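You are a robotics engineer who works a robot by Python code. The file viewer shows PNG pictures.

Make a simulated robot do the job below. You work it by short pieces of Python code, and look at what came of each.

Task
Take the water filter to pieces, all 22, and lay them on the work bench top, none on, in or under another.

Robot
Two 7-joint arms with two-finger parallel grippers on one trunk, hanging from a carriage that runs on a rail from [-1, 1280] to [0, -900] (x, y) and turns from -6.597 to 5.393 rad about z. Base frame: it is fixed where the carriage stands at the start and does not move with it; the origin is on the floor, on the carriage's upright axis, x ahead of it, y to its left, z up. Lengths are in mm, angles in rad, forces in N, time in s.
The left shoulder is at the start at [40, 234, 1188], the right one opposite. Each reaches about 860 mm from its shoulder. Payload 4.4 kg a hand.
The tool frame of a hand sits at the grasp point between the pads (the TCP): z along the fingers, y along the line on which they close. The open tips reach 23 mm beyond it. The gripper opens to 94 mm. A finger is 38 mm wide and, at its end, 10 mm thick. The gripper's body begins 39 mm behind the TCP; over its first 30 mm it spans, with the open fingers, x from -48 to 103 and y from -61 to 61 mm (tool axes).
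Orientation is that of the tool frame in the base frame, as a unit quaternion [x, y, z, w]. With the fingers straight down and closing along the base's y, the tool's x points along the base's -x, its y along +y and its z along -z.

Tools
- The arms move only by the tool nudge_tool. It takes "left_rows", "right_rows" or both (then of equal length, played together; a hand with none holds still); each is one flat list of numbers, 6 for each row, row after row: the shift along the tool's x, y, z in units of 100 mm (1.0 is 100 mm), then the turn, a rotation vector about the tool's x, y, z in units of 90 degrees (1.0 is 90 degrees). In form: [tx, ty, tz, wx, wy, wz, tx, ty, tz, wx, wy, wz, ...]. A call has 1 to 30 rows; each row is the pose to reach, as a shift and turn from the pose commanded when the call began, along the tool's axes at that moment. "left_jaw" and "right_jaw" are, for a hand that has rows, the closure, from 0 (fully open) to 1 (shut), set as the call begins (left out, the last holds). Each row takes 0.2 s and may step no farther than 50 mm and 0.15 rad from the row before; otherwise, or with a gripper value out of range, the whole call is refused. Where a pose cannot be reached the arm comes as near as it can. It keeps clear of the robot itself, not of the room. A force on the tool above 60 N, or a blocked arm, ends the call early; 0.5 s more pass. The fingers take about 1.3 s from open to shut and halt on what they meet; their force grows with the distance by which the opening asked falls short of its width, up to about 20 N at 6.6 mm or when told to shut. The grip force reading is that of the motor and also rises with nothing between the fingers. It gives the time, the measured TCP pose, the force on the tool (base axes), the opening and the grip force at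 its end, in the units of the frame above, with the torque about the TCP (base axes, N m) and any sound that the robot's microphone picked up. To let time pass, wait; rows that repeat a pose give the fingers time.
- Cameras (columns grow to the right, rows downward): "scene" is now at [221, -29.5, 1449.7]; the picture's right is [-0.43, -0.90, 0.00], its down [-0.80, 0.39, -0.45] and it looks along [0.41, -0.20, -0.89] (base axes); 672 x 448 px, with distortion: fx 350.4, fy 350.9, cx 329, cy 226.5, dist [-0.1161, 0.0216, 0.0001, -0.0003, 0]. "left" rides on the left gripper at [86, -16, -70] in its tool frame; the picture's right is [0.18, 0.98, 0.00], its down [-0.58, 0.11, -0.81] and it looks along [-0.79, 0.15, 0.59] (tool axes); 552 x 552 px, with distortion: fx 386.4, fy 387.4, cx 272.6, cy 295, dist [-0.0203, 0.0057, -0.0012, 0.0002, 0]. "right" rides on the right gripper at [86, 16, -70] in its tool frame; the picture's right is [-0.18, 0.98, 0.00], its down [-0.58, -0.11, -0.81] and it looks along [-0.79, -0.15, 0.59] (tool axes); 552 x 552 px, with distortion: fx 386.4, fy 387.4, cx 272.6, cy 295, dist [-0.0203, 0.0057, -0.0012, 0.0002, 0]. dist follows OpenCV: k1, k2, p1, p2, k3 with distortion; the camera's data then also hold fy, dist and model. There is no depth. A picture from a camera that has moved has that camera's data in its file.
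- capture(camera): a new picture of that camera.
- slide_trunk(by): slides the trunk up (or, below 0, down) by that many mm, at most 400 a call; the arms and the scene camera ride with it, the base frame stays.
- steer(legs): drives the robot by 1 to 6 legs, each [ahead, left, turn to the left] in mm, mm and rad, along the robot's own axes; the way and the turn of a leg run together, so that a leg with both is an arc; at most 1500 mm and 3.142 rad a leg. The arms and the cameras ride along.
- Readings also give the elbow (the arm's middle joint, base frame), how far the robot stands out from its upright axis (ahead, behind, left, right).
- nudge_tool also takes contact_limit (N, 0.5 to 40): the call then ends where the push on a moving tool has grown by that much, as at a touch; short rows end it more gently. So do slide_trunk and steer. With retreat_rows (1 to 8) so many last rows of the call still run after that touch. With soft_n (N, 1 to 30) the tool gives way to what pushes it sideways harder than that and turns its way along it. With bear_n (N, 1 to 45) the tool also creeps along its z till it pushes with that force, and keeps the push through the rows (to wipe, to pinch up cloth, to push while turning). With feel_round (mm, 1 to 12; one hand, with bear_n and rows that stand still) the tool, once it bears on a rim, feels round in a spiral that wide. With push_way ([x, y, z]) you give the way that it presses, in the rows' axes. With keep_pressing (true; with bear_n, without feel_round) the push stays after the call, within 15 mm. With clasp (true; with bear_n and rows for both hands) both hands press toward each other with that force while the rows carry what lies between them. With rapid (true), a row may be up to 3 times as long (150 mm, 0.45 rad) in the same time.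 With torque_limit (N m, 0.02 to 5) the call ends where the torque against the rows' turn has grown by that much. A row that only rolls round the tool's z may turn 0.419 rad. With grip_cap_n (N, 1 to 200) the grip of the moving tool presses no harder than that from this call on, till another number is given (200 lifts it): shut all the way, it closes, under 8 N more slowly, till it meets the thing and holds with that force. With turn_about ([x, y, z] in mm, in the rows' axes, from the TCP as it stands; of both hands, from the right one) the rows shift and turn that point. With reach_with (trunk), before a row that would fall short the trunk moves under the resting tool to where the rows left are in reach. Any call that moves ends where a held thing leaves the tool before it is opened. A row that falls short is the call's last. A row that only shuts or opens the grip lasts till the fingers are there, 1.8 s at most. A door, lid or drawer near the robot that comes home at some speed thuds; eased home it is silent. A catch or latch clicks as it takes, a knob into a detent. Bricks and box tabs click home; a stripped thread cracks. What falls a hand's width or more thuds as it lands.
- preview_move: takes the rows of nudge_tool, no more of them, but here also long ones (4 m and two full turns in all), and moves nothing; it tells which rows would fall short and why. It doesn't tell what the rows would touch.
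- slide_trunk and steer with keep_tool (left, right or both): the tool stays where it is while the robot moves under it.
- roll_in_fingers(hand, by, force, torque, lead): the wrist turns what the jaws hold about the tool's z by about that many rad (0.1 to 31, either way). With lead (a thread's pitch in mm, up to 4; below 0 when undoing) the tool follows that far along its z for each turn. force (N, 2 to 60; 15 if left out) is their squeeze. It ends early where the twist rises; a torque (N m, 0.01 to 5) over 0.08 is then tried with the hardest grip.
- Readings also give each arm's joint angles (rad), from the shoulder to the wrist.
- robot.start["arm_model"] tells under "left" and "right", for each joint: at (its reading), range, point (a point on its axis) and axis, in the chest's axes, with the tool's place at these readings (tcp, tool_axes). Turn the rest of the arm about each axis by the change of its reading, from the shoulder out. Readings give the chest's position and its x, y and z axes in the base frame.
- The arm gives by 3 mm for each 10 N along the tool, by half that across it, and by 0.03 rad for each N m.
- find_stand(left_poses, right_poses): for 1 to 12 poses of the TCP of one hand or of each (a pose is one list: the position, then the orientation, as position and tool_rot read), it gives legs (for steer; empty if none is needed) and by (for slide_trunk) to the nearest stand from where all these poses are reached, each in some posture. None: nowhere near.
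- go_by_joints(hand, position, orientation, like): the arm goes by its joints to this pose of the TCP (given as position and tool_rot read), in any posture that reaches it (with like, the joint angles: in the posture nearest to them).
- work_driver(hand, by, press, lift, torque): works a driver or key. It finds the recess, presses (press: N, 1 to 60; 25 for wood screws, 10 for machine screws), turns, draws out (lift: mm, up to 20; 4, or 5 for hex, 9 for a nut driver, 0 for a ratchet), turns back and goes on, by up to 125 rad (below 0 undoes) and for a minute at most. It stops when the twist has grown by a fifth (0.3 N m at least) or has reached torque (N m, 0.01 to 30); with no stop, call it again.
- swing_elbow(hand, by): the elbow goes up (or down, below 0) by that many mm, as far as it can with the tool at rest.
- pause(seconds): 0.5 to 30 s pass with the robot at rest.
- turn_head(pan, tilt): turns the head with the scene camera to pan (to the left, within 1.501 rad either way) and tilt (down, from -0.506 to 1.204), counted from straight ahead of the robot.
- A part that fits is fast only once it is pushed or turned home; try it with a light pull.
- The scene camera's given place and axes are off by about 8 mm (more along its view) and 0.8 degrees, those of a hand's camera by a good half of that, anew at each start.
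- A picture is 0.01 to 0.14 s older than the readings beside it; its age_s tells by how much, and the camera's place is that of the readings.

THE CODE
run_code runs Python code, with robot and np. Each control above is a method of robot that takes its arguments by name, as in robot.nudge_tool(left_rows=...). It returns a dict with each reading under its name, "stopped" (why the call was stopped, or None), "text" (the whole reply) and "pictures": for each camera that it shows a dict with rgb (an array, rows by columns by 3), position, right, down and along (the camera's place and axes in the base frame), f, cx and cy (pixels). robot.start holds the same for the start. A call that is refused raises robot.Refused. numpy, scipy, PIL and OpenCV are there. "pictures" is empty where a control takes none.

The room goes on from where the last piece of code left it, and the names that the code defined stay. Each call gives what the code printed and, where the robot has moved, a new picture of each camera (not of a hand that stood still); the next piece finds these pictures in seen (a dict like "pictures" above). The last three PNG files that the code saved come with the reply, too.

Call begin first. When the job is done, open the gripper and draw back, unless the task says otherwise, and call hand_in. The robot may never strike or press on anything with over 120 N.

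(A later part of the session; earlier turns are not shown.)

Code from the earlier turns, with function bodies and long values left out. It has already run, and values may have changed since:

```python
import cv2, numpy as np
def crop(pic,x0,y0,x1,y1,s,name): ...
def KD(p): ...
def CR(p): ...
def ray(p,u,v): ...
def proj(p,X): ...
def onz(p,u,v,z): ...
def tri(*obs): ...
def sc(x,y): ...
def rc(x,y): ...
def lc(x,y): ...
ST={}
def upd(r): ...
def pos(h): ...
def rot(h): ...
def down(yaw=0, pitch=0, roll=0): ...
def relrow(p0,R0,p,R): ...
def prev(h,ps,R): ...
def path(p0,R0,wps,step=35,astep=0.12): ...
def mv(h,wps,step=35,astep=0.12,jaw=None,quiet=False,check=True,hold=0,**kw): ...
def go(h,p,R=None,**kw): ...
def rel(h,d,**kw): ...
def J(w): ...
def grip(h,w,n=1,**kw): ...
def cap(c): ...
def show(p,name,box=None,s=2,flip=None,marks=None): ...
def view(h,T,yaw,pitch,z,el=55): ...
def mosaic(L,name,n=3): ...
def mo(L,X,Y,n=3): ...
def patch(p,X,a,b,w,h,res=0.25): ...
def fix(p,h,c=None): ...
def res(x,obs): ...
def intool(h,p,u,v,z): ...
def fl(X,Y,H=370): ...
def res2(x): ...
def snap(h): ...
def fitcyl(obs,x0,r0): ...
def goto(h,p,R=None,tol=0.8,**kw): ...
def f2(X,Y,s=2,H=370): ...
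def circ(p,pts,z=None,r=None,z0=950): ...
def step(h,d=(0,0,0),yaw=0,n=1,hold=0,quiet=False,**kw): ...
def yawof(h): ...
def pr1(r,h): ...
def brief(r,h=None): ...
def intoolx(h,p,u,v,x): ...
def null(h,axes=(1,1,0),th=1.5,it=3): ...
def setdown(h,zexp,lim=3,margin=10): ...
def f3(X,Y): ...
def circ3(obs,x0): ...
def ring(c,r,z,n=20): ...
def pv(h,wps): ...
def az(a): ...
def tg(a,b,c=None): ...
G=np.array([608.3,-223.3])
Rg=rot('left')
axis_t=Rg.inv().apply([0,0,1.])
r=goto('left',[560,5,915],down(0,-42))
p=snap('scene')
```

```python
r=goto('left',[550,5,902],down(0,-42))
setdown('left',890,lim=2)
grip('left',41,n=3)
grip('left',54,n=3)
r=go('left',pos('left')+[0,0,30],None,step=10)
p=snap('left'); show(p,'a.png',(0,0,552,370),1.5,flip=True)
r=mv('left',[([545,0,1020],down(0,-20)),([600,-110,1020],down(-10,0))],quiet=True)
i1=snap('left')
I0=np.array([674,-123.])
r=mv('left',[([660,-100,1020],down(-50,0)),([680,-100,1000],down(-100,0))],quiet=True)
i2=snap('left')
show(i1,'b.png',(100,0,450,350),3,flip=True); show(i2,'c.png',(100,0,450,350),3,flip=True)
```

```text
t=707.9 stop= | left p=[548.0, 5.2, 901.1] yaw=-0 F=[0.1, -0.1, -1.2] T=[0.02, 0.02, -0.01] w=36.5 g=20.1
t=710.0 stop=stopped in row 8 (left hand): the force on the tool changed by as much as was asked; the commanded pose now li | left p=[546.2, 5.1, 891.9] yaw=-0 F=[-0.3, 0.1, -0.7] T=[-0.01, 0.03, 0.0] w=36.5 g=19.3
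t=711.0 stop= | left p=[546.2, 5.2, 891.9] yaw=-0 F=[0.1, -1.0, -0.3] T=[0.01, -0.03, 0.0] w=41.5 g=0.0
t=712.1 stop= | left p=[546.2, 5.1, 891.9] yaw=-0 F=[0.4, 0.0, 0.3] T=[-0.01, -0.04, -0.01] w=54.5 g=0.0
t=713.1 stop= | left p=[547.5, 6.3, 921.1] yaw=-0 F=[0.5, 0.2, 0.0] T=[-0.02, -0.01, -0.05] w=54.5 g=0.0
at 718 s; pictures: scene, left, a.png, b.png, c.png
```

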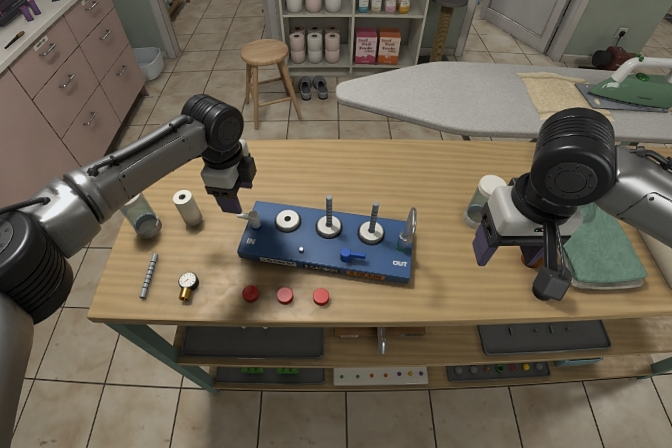

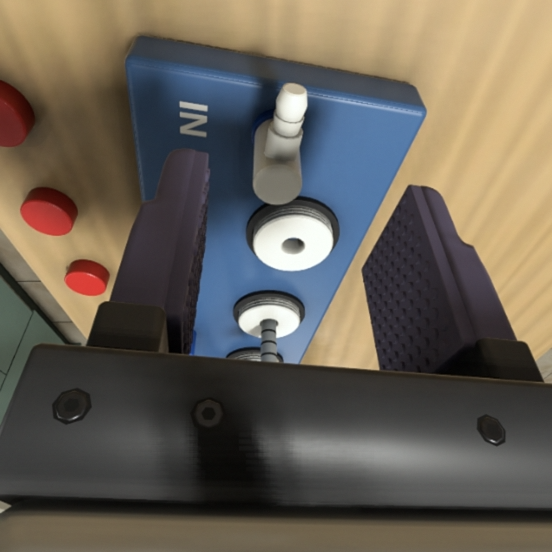

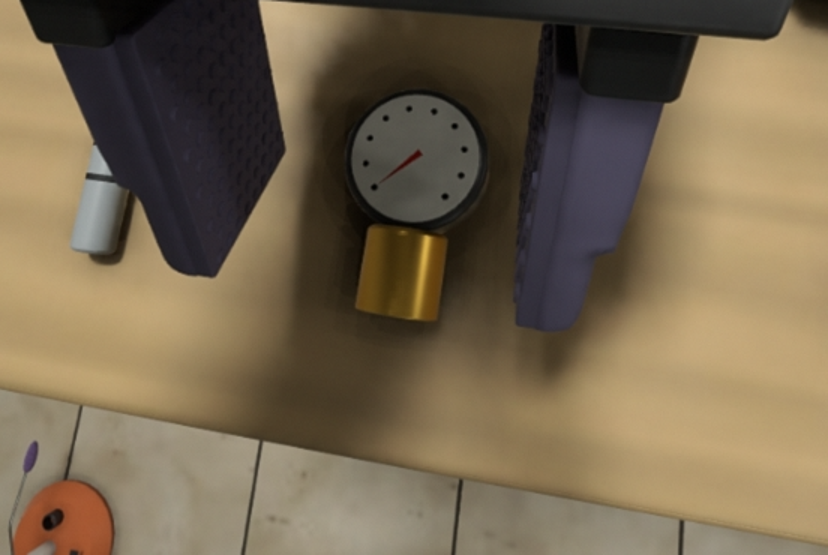

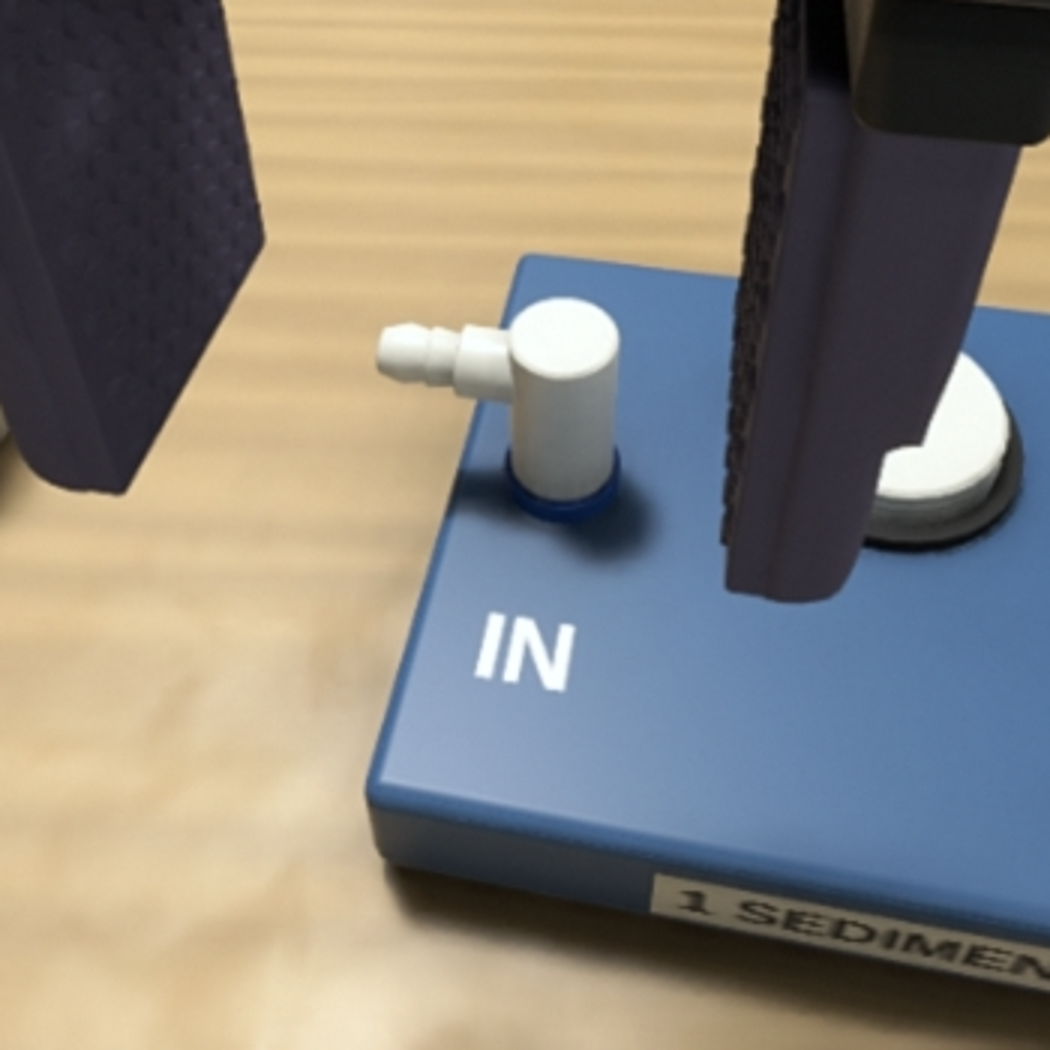

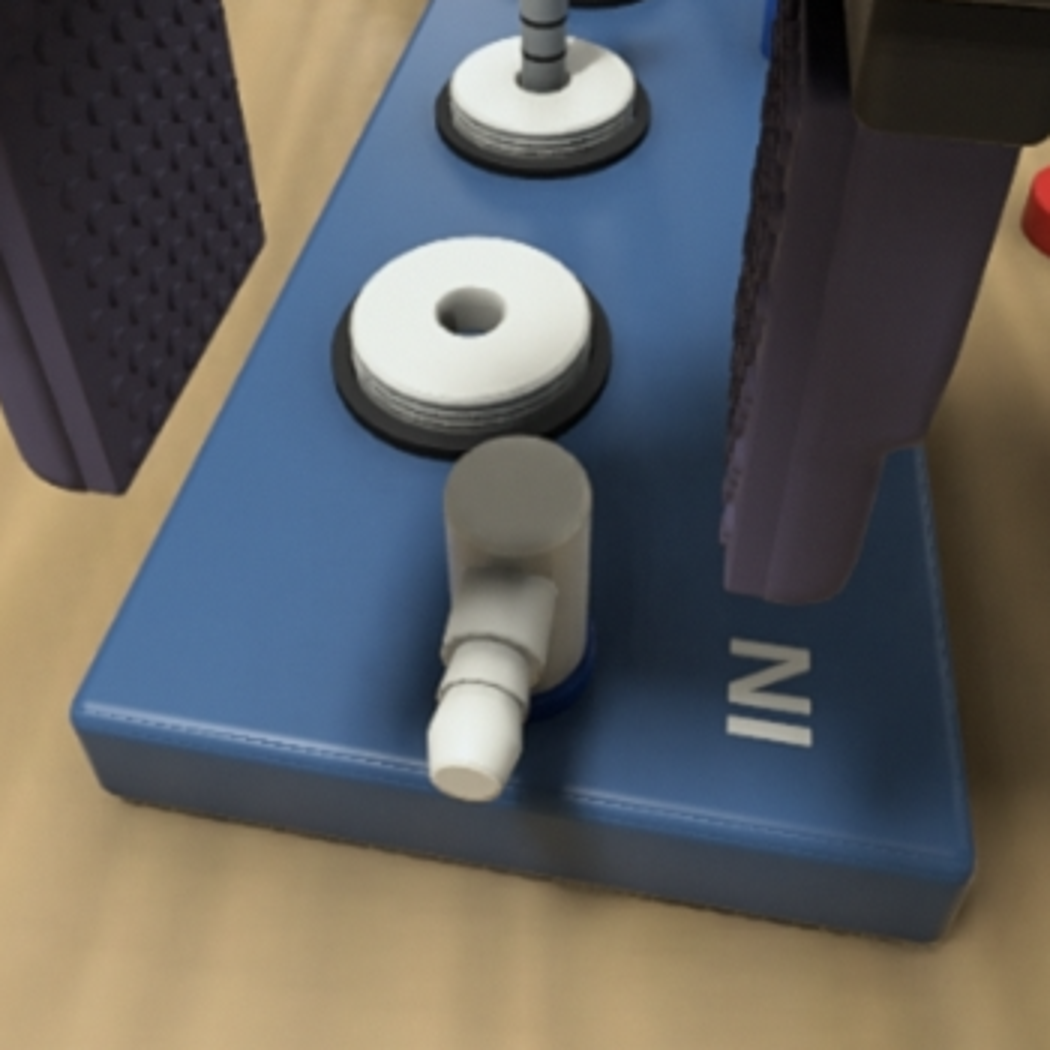

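```python
It,e=tri((i1,*f3(565,337)),(i2,*f3(518,495))); print(It,e, tri((i1,*f3(378,352)),(i2,*f3(466,782))))
I0=It[:2]
r=goto('left',[*I0,975],down(-100,0),jaw=J(44))
r=goto('left',[*I0,930],down(-100,0),contact_limit=3)
assert not r['stopped']
grip('left',0,n=2)
brief(null('left'),'left')
def pull(h,nmax=5,fmax=10):
    z0=pos(h)[2]
    for i in range(nmax):
        r=step(h,(0,0,1),n=1,hold=3,quiet=True); pr1(r,h)
        if r[h+'_force'][2]<-fmax or pos(h)[2]>z0+2.5: break
pull('left')
```

```text
[ 674.6 -122.5  929.7] [1. 1.] (array([680.5, -86.2, 920.1]), array([1.8, 1.8]))
t=720.2 stop= | left p=[675.4, -122.3, 975.0] yaw=-100 F=[0.2, -0.5, -0.3] T=[0.03, 0.02, 0.0] w=44.4 g=0.2
t=723.9 stop= | left p=[673.5, -122.3, 929.3] yaw=-99 F=[0.6, -0.7, -0.3] T=[0.0, -0.01, 0.0] w=44.4 g=0.1
t=725.0 stop= | left p=[673.8, -122.6, 929.4] yaw=-100 F=[0.5, -1.0, 0.1] T=[0.0, -0.03, 0.02] w=20.2 g=19.7
t=725.6 stop= | left p=[673.8, -122.6, 929.4] yaw=-100 F=[0.4, -0.3, 0.1] T=[-0.06, 0.04, 0.05] w=20.2 g=20.2
left yaw -99.7 p [673.8, -122.6, 929.4] F [0.9, 0.5, -1.9] Tz -0.02 w 20.2  
left yaw -99.7 p [673.8, -122.6, 929.4] F [2.1, -0.1, -5.0] Tz 0.04 w 20.2  
left yaw -99.5 p [672.4, -122.0, 929.8] F [1.3, 0.2, -10.3] Tz 0.11 w 20.2
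at 728 s; pictures: scene, left
```

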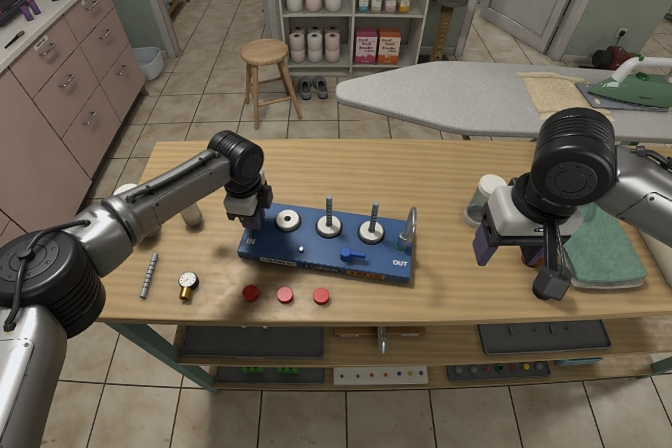

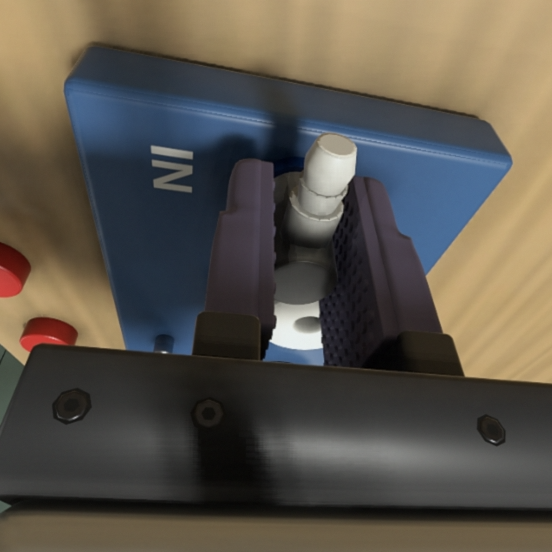

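```python
r=step('left',(0,0,-3),n=2,hold=3,quiet=True); pr1(r,'left')
for i in range(3):
    r=step('left',(0,0,0),yaw=4,n=2,hold=3,torque_limit=0.25,quiet=True); pr1(r,'left')
    if r['stopped'] or abs(r['left_torque'][2])>0.25: break
```

```text
left yaw -99.5 p [672.5, -122.0, 929.8] F [-3.0, 0.9, -2.0] Tz 0.09 w 20.2  
t=730.4 stop=stopped in row 3 (left hand): the torque grew by the amount asked; the commanded pose is now the measured one | left p=[672.5, -121.7, 929.8] yaw=-97 F=[-4.0, -0.4, 0.1] T=[-0.01, 0.06, 0.22] w=20.2 g=20.7
left yaw -97.2 p [672.5, -121.7, 929.8] F [-4.0, -0.4, 0.1] Tz 0.22 w 20.2 stopped in row 3 (left hand): the torque grew by the amount asked; the commanded pose is now the measured one
at 730 s; pictures: scene
```

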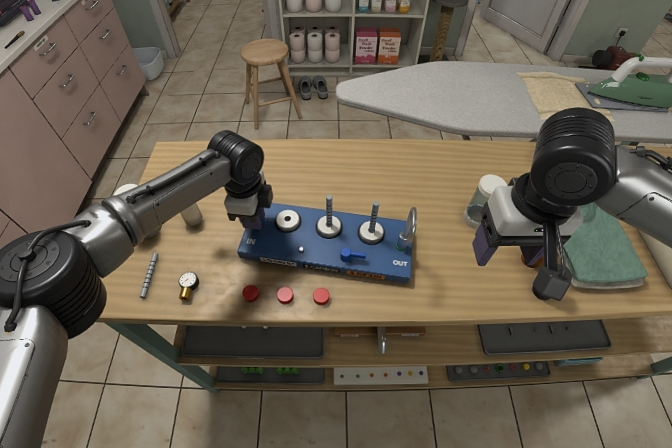

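```python
grip('left',40,n=2)
r=goto('left',[674,-122.4,929],down(-100,0))
r=mv('right',[([470,-380,1090],down(30,20)),([540,-250,1020],down(40,35)),([610,-190,950],down(40,35))],jaw=1,quiet=True,step=25)
r=goto('right',[611,-189,932],down(40,35))
p=snap('scene'); show(p,'b.png',(150,100,450,350),3)
r=go('right',[611,-189,912],None,contact_limit=4,step=2)
print(ST['right_elbow'])
```

```text
t=731.6 stop= | left p=[673.4, -122.5, 930.3] yaw=-98 F=[-0.3, -0.2, 0.6] T=[-0.02, 0.0, -0.01] w=40.6 g=0.0
t=733.3 stop= | left p=[672.3, -121.0, 930.0] yaw=-100 F=[-0.2, -0.1, 0.0] T=[0.01, -0.02, 0.0] w=40.6 g=0.0
t=737.9 stop= | right p=[611.4, -189.6, 931.7] yaw=40 F=[-0.3, 0.2, -0.4] T=[0.01, 0.04, 0.03] w=0.0 g=16.3
t=740.3 stop=stopped in row 9 (right hand): the force on the tool changed by as much as was asked; the commanded pose now l | right p=[609.3, -189.6, 919.7] yaw=40 F=[0.9, -0.6, 0.4] T=[0.0, 0.01, 0.02] w=0.0 g=15.4
[392.0, -540.6, 1091.2]
at 740 s; pictures: scene, right, left, b.png
```

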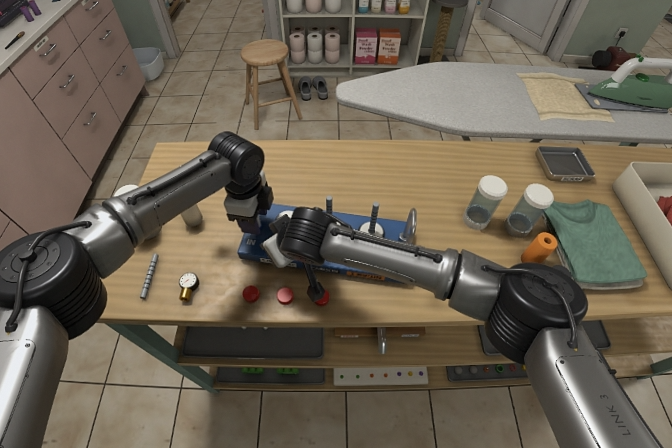

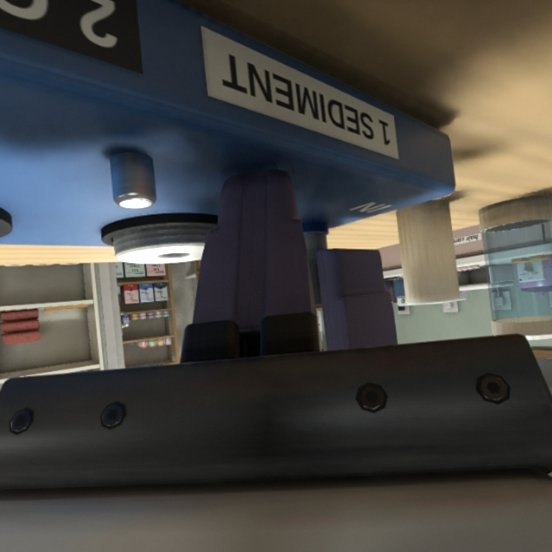

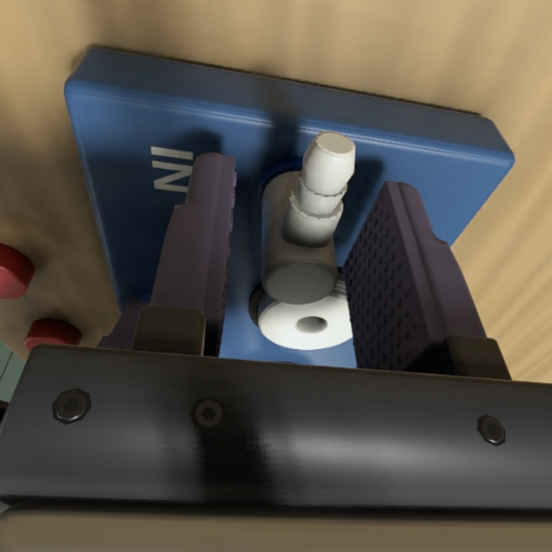

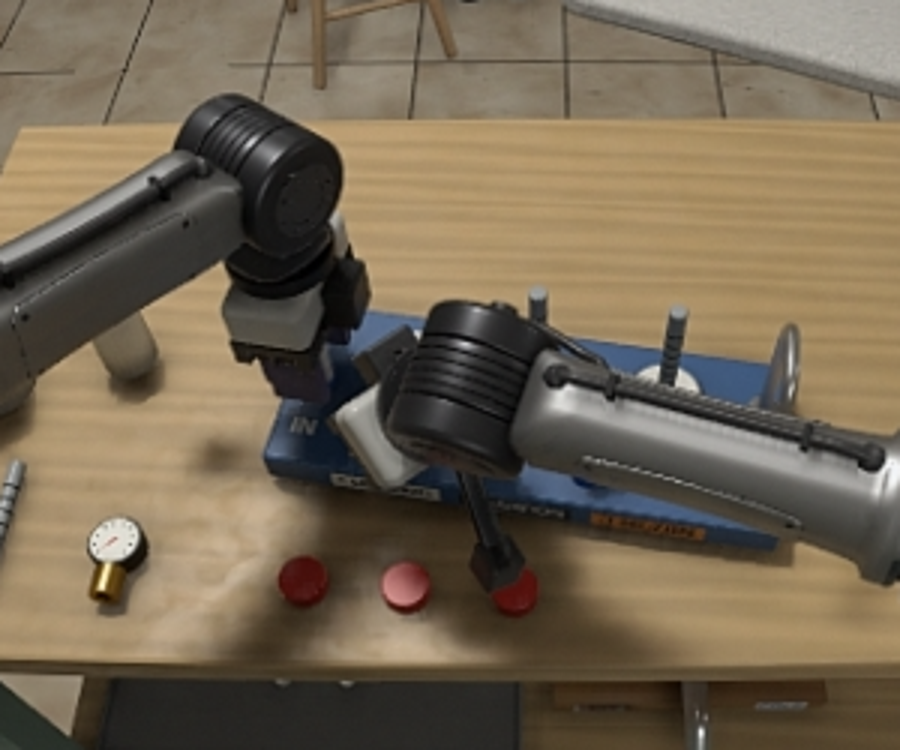

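```python
r=step('right',(0,0,-3),n=3,hold=3)
grip('left',0,n=2)
brief(null('left'))
pull('left',nmax=7,fmax=17)
brief(upd(robot.pause(seconds=0.5)))
```

```text
t=741.5 stop= | right p=[609.2, -189.6, 919.7] yaw=40 F=[-1.9, -0.8, 6.3] T=[-0.02, 0.03, -0.04] w=0.0 g=15.8
t=742.7 stop= | left p=[671.3, -123.4, 929.9] yaw=-100 F=[-1.7, 0.2, 1.4] T=[0.02, 0.06, 0.02] w=20.3 g=20.3
t=743.3 stop= | left p=[671.3, -123.4, 929.9] yaw=-100 F=[-1.2, 0.8, 0.7] T=[0.03, 0.05, 0.01] w=20.3 g=20.0 | right p=[609.2, -189.6, 919.7] yaw=40 F=[-0.9, -0.5, 6.3] T=[-0.06, 0.06, -0.05] w=0.0 g=16.1
left yaw -100.3 p [671.3, -123.4, 929.9] F [0.5, 0.3, -2.5] Tz -0.03 w 20.3  
left yaw -100.3 p [671.2, -123.4, 929.9] F [1.7, 0.0, -5.3] Tz 0.01 w 20.3  
left yaw -100.3 p [671.2, -123.4, 929.9] F [1.1, -0.2, -6.4] Tz 0.01 w 20.3  
left yaw -100.3 p [671.2, -123.4, 929.9] F [2.8, -0.6, -11.1] Tz 0.01 w 20.3  
left yaw -100.1 p [673.7, -122.5, 935.4] F [-0.2, 0.2, -0.5] Tz 0.01 w 20.3  ['heard: pop']
t=748.3 stop= | left p=[673.7, -122.6, 934.9] yaw=-100 F=[0.1, 0.4, 0.8] T=[-0.03, -0.01, 0.0] w=20.3 g=20.4 | right p=[609.2, -189.6, 919.7] yaw=40 F=[-1.8, -1.1, 6.8] T=[-0.02, 0.05, 0.0] w=0.0 g=15.7
at 748 s; pictures: scene, left
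```

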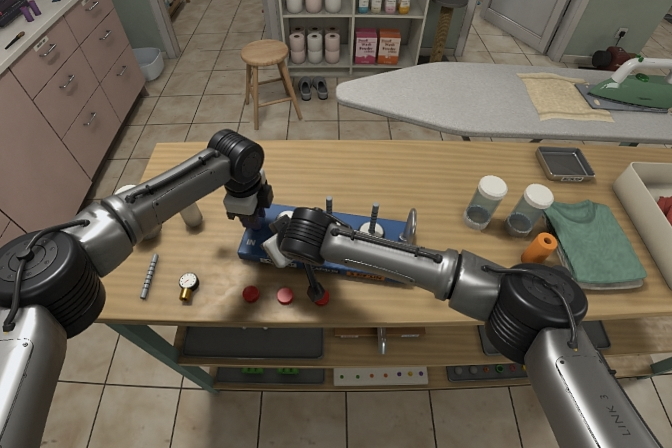

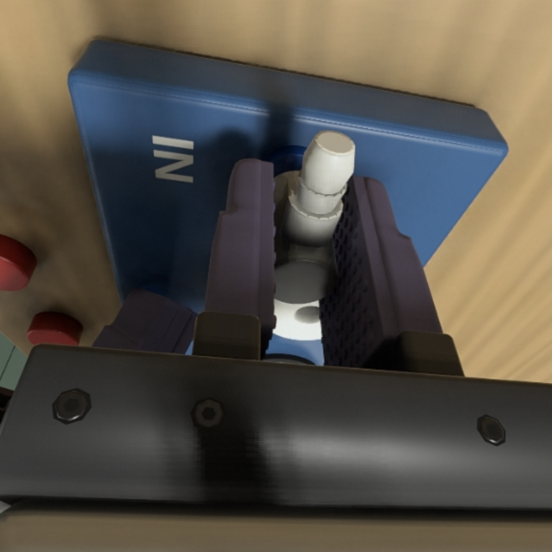

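```python
r=step('left',(0,0,35),n=10,contact_limit=4)
r=mv('right',[([605,-193,945],None),([585,-195,975],down(48,35))],jaw=J(94)*0+1,step=15)
grip('right',60)
p=snap('right'); show(p,'a.png',(0,0,552,370),2,flip=True)
```

```text
t=750.8 stop= | left p=[673.1, -122.9, 968.5] yaw=-100 F=[-0.6, -0.3, 0.9] T=[-0.01, 0.0, -0.02] w=20.3 g=20.2
t=752.3 stop= | right p=[584.6, -194.5, 972.5] yaw=48 F=[0.1, 0.6, -0.3] T=[0.01, 0.0, 0.0] w=0.0 g=15.6
t=753.7 stop= | right p=[584.5, -194.5, 972.5] yaw=48 F=[-0.8, -0.2, -0.7] T=[0.02, 0.01, -0.03] w=59.7 g=0.1
at 754 s; pictures: scene, right, left, a.png
```

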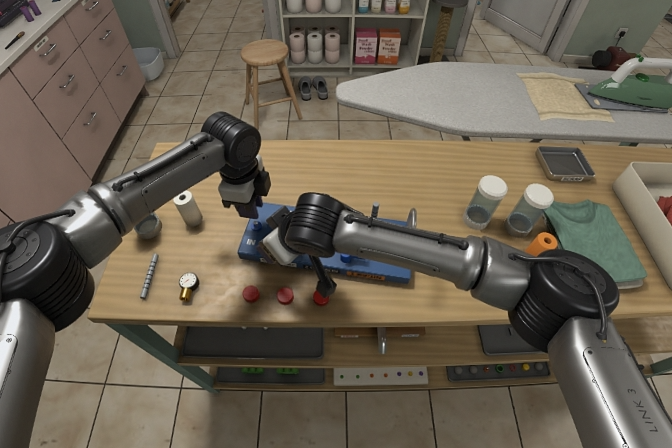

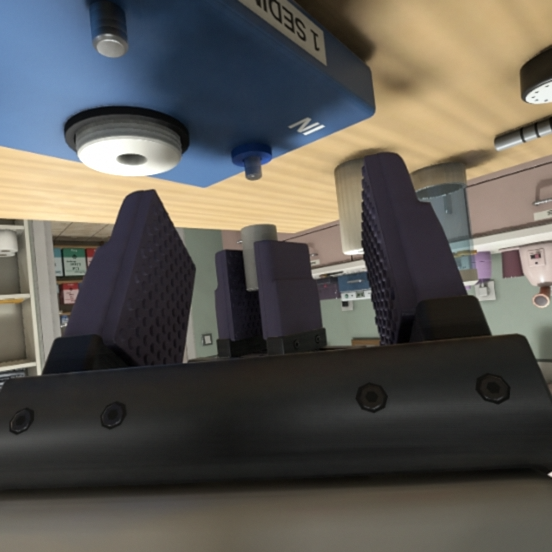

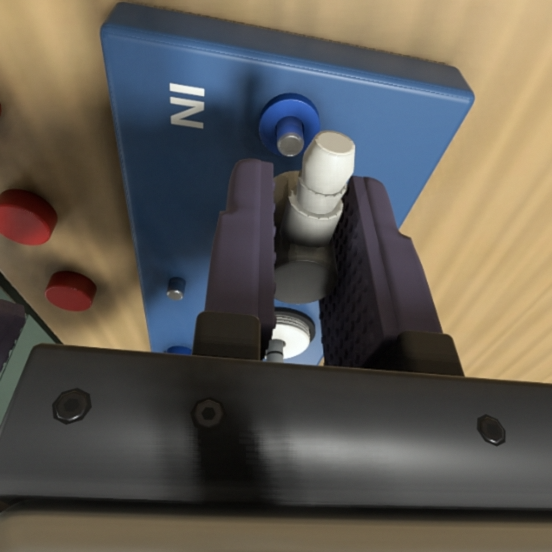

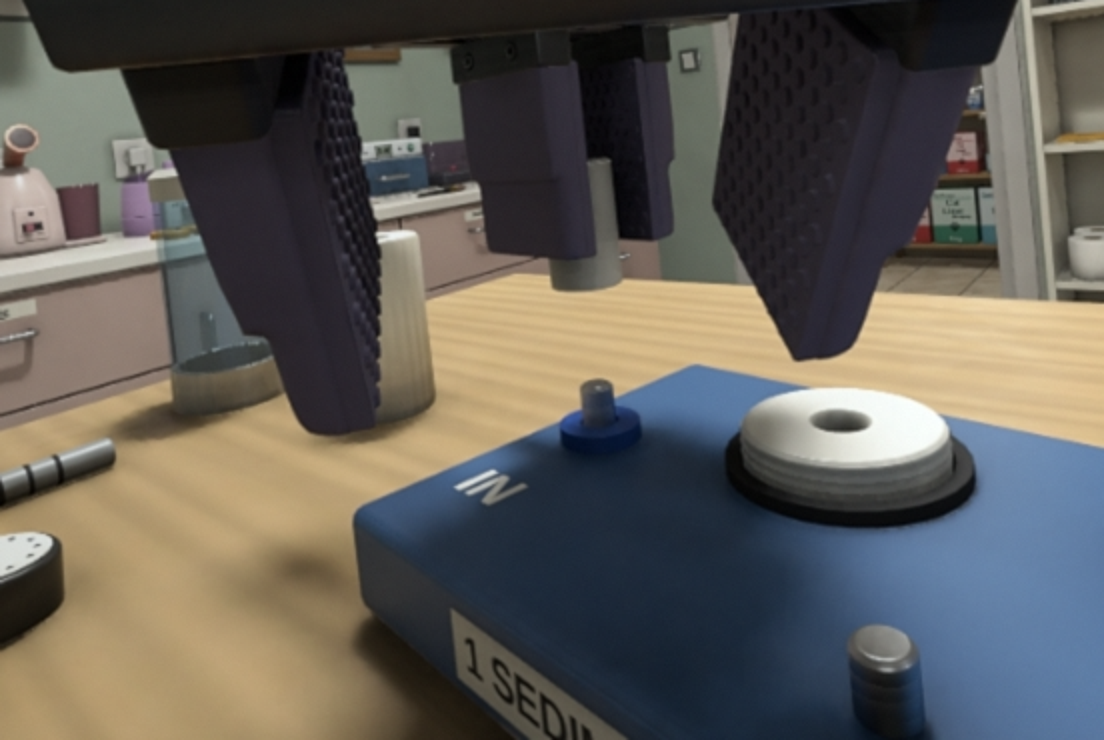

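```python
r=mv('right',[([540,-260,1050],down(35,25)),([470,-400,1100],down(20,10)),([480,-520,1100],down(0,0))],quiet=True,step=25)
r=mv('left',[([625,-28,968],down(-90)),([625,-28,915],down(-90))],quiet=True,step=20)
r=goto('left',[625,-28,908],down(-90))
setdown('left',895,lim=2)
grip('left',26,n=3)
grip('left',40,n=3)
r=go('left',pos('left')+[0,0,55],None,step=10)
p=snap('left'); show(p,'a.png',(0,0,552,370),1.5,flip=True)
r=goto('left',[*I0,960],down(-100,0),jaw=J(42))
p=snap('left'); show(p,'b.png',(100,0,450,350),3,flip=True,marks=ring(I0,12,895))
```

```text
t=761.5 stop= | left p=[624.7, -28.7, 907.2] yaw=-90 F=[0.7, 0.4, 0.0] T=[-0.02, 0.03, -0.07] w=20.3 g=20.0
t=764.2 stop=stopped in row 8 (left hand): the force on the tool changed by as much as was asked; the commanded pose now li | left p=[625.6, -29.1, 893.1] yaw=-90 F=[-0.4, 0.5, -0.4] T=[0.02, -0.01, 0.01] w=20.3 g=19.4
t=765.3 stop= | left p=[625.6, -29.1, 893.1] yaw=-90 F=[0.1, 0.5, 0.1] T=[0.04, 0.01, 0.02] w=26.5 g=0.1
t=766.5 stop= | left p=[625.6, -29.1, 893.1] yaw=-90 F=[0.4, -0.1, -0.1] T=[0.02, 0.04, 0.02] w=40.4 g=0.2
t=768.1 stop= | left p=[624.5, -28.5, 949.2] yaw=-90 F=[-0.5, -0.6, 0.4] T=[0.0, 0.01, 0.0] w=40.4 g=0.0
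t=770.7 stop= | left p=[672.4, -123.4, 959.9] yaw=-100 F=[-0.4, 0.3, 0.5] T=[0.0, 0.02, 0.0] w=42.4 g=0.1
at 771 s; pictures: scene, right, left, a.png, b.png
```

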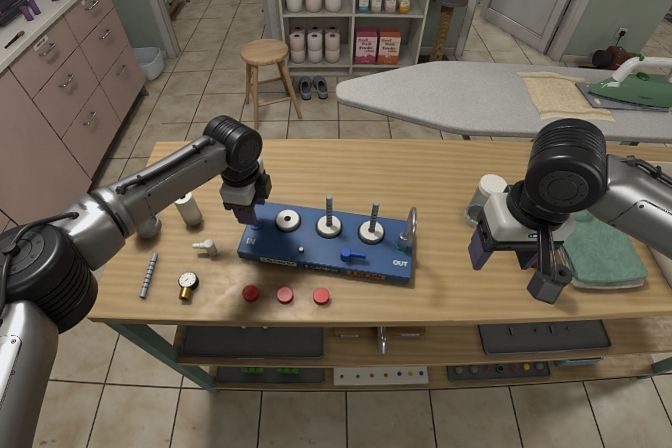

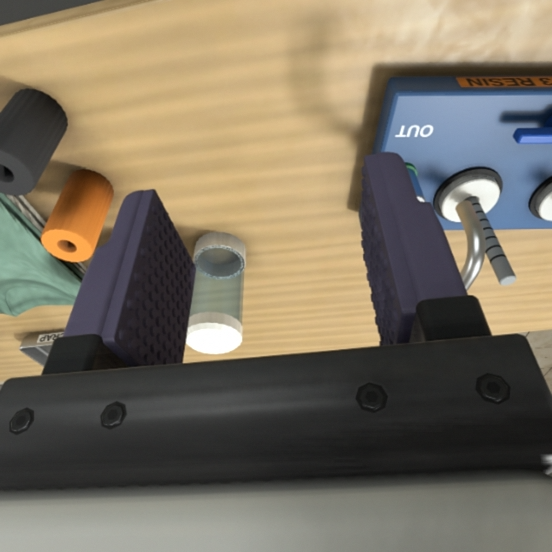

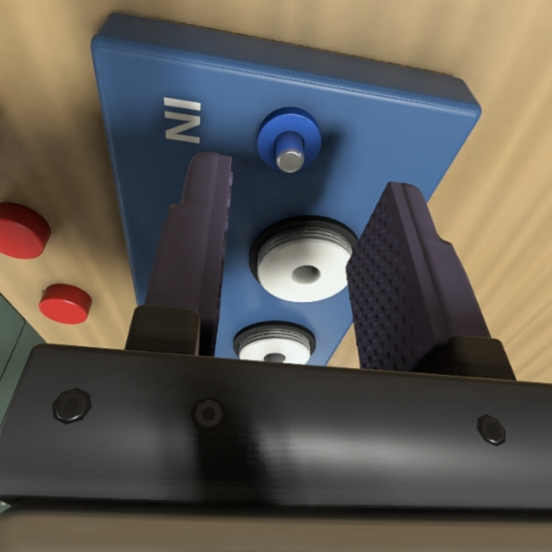

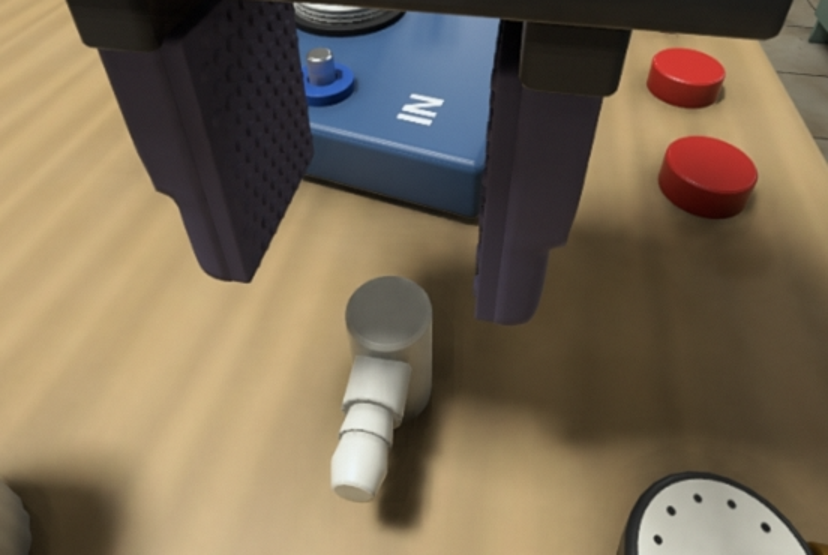

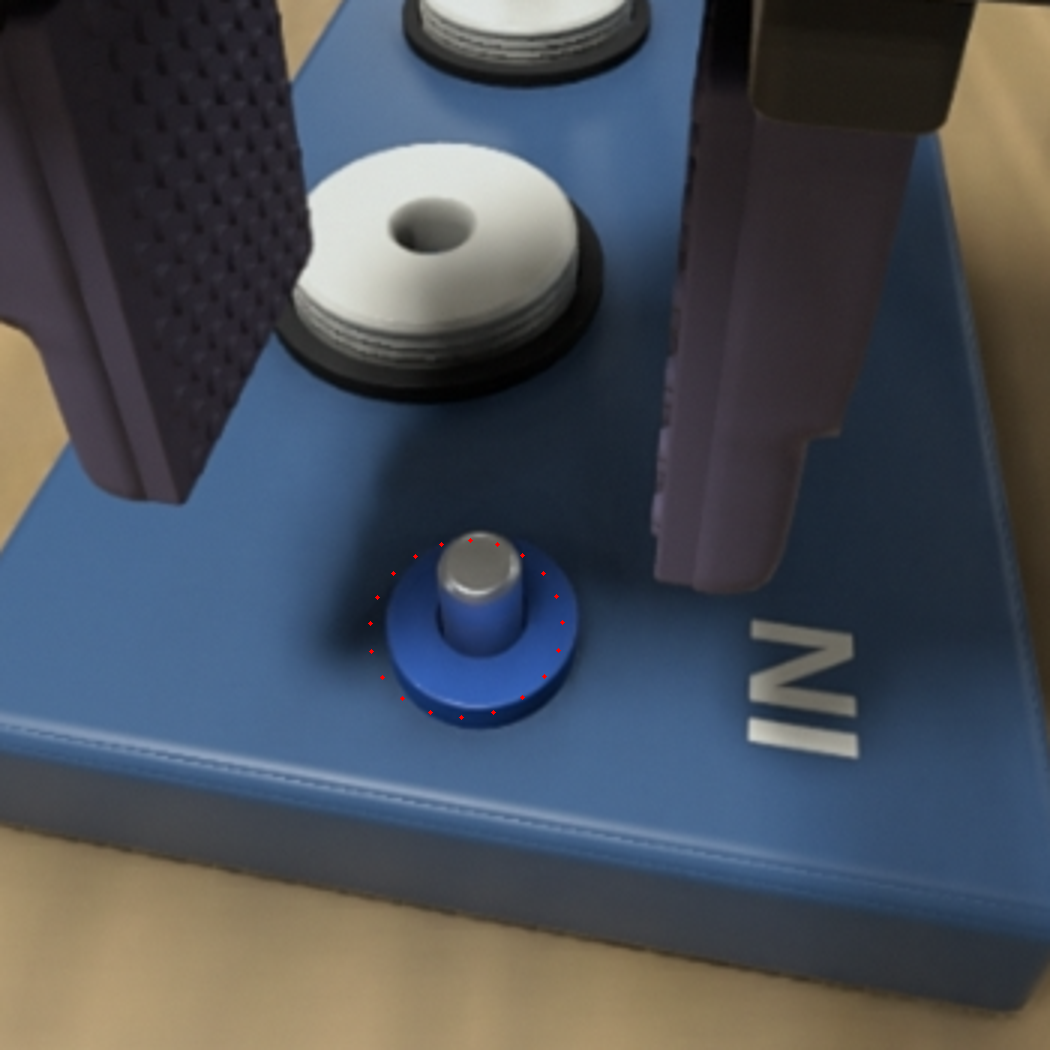

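```python
x,e=circ(p,[f3(*a) for a in[(387,622),(579,618),(478,709),(415,685),(550,680),(410,565),(555,558)]],z=895); print(x,e)
W=x[:2]
def pinch(h,C,R,zsurf,wlo,whi,lift=30):
    goto(h,[*C,zsurf+33],R)
    r=go(h,[*C,zsurf+18],R,contact_limit=2,step=2)
    assert r['stopped']
    grip(h,0,n=2)
    assert wlo<ST[h+'_width']<whi
    r=upd(robot.slide_trunk(by=lift,contact_limit=4)); brief(r,h)
    return r
r=pinch('left',W,down(-100),890,20,27)
p=snap('left'); show(p,'b.png',(100,0,450,350),2,flip=True)
```

```text
[ 672.6 -123.8   12.1] [-0.1 -0.1  0.1  0.  -0.1  0.   0.1]
t=772.6 stop= | left p=[672.5, -122.5, 922.3] yaw=-100 F=[0.3, -0.3, 0.1] T=[-0.02, 0.0, 0.03] w=42.4 g=0.1
t=774.7 stop=stopped in row 8 (left hand): the force on the tool changed by as much as was asked; the commanded pose now li | left p=[673.6, -124.2, 912.2] yaw=-100 F=[0.0, 0.5, 0.5] T=[-0.01, -0.01, 0.02] w=42.4 g=0.1
t=775.7 stop= | left p=[672.8, -122.9, 913.2] yaw=-100 F=[0.1, -0.1, 0.4] T=[-0.02, -0.01, 0.01] w=22.9 g=19.7
t=778.1 stop= | left p=[672.9, -123.1, 943.1] yaw=-100 F=[0.5, -0.3, 0.1] T=[0.01, 0.0, 0.03] w=22.9 g=20.2
at 778 s; pictures: scene, right, left, b.png
```

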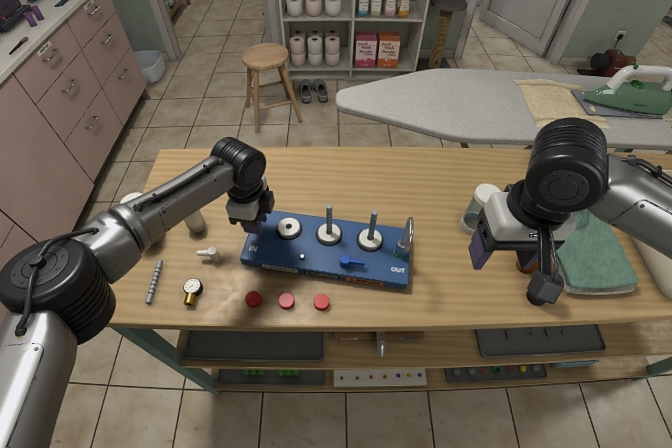

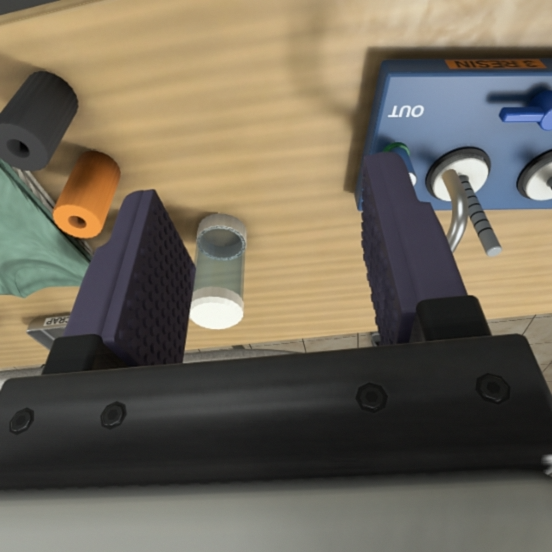

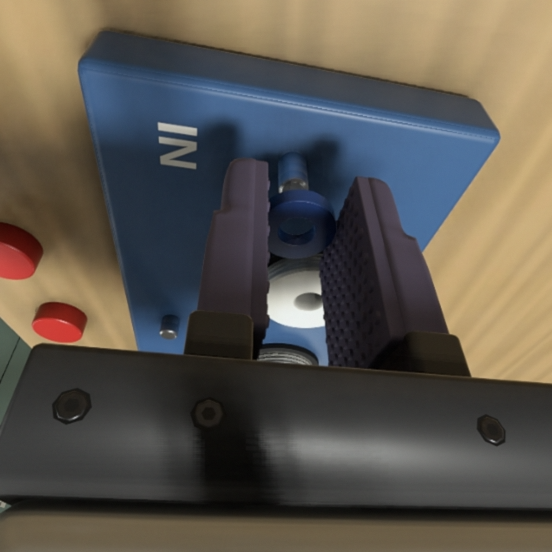

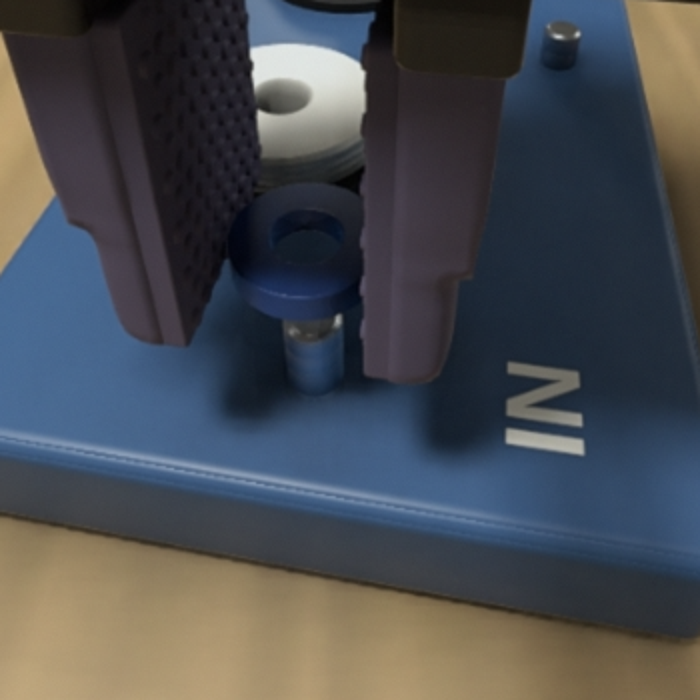

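```python
r=mv('left',[([640,-115,965],down(-70)),([528,-62,960],down(0))],quiet=True,step=25)
r=upd(robot.slide_trunk(by=-30))
r=goto('left',[526,-62,897],down(0))
setdown('left',883,lim=2)
grip('left',36,n=3)
r=go('left',pos('left')+[0,0,60],None,step=15)
p=snap('left'); show(p,'a.png',(0,0,552,370),1.5,flip=True)
r=mv('left',[([600,-130,990],down(-50)),([683,-191,975],down(-100))],quiet=True,step=25,jaw=J(78))
r=goto('left',[683,-191,962],down(-100))
p=snap('left'); show(p,'b.png',(100,0,450,350),3,flip=True,marks=ring([683,-191],29,893.5))
```

```text
t=784.6 stop= | left p=[525.2, -62.6, 897.7] yaw=-0 F=[0.0, 0.4, 0.6] T=[-0.02, -0.01, 0.0] w=22.9 g=20.1
t=787.1 stop=stopped in row 7 (left hand): the force on the tool changed by as much as was asked; the commanded pose now li | left p=[525.9, -62.3, 881.7] yaw=-0 F=[-0.7, 0.0, 0.8] T=[0.03, -0.01, 0.0] w=22.9 g=20.1
t=788.2 stop= | left p=[525.6, -61.6, 882.6] yaw=-0 F=[0.2, 0.5, 0.4] T=[-0.01, 0.02, -0.01] w=35.9 g=0.1
t=789.4 stop= | left p=[524.4, -61.1, 944.2] yaw=-0 F=[0.4, 0.0, 0.8] T=[-0.01, 0.01, 0.01] w=35.9 g=0.0
t=794.9 stop= | left p=[681.8, -189.9, 963.4] yaw=-100 F=[0.2, 0.1, 0.4] T=[-0.01, -0.01, 0.0] w=77.6 g=0.2
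at 795 s; pictures: scene, right, left, a.png, b.png
```

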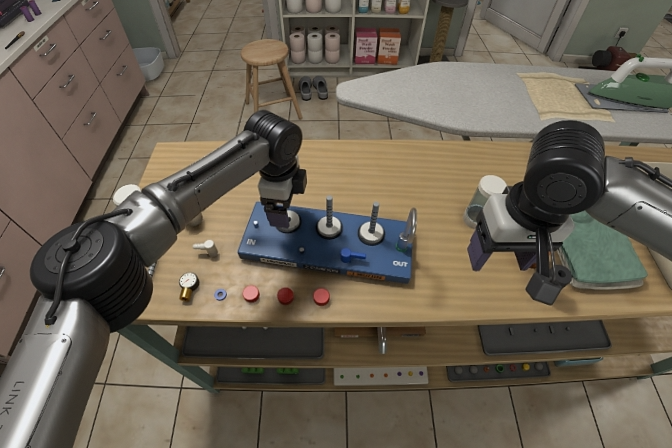

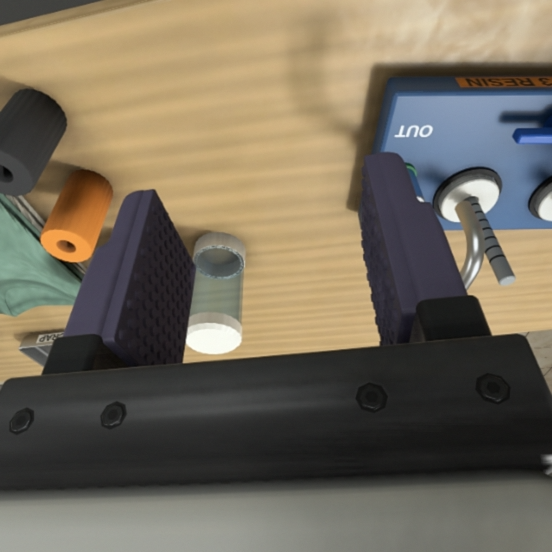

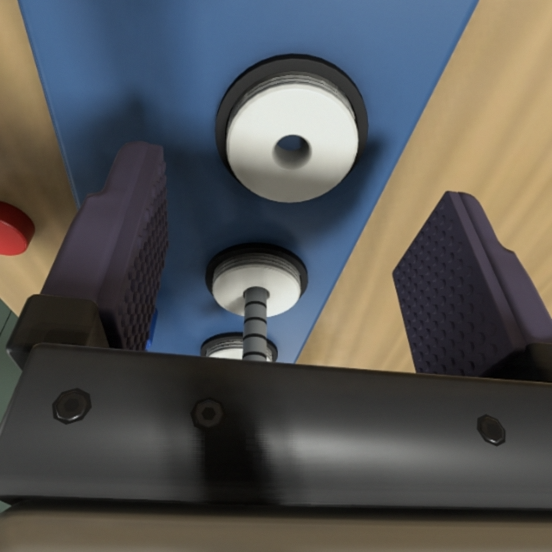

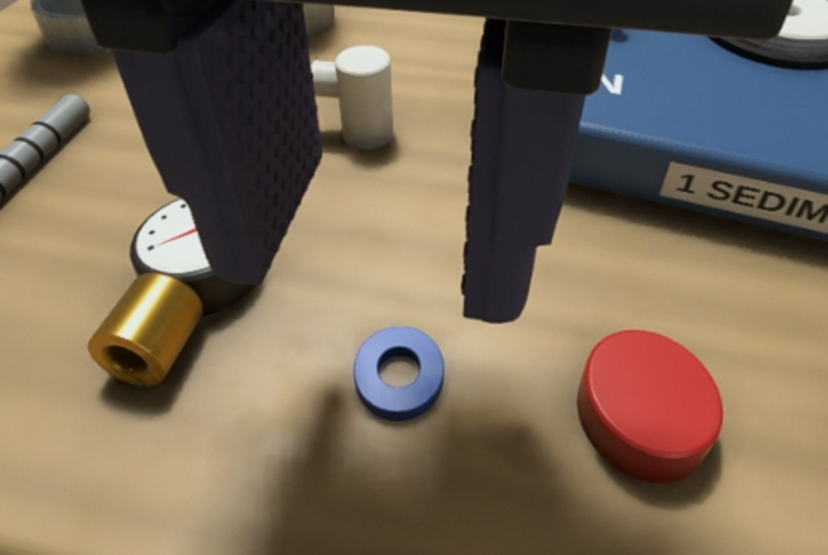

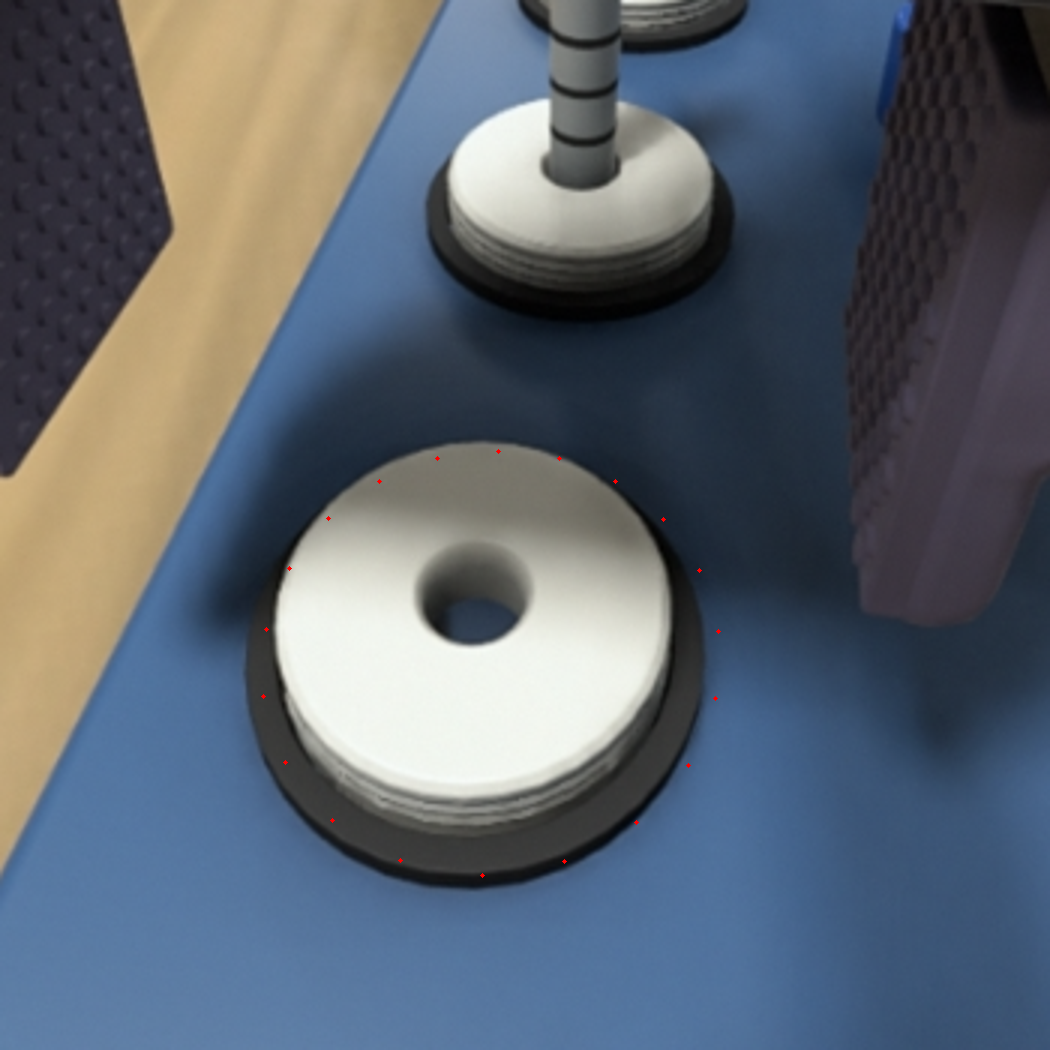

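```python
x,e=circ(p,[f3(*a) for a in[(247,670),(705,665),(470,874),(300,805),(645,805),(380,858),(570,854),(270,590),(685,580)]],z=893.5); print(x,e)
r=pinch('left',x[:2],down(-100),890,54,61)
p=snap('left'); show(p,'b.png',(100,0,450,350),2,flip=True)
```

```text
[ 684.8 -190.6   28.6] [ 0.4  0.2 -0.3  0.   0.3 -0.2 -0.  -0.2 -0.3]
t=796.2 stop= | left p=[685.0, -190.8, 922.4] yaw=-100 F=[-0.5, -0.4, -0.1] T=[-0.02, 0.01, 0.0] w=77.6 g=0.0
t=798.4 stop=stopped in row 8 (left hand): the force on the tool changed by as much as was asked; the commanded pose now li | left p=[683.6, -192.4, 913.2] yaw=-100 F=[0.1, 0.1, -0.2] T=[0.03, 0.04, 0.01] w=77.6 g=0.0
t=799.8 stop= | left p=[683.1, -190.8, 913.0] yaw=-100 F=[-0.4, 0.0, -0.1] T=[0.01, -0.01, 0.0] w=57.4 g=20.3
t=802.5 stop= | left p=[681.9, -191.1, 942.4] yaw=-100 F=[0.6, -0.3, -0.5] T=[0.01, 0.01, -0.01] w=57.4 g=20.1
at 802 s; pictures: scene, right, left, b.png
```

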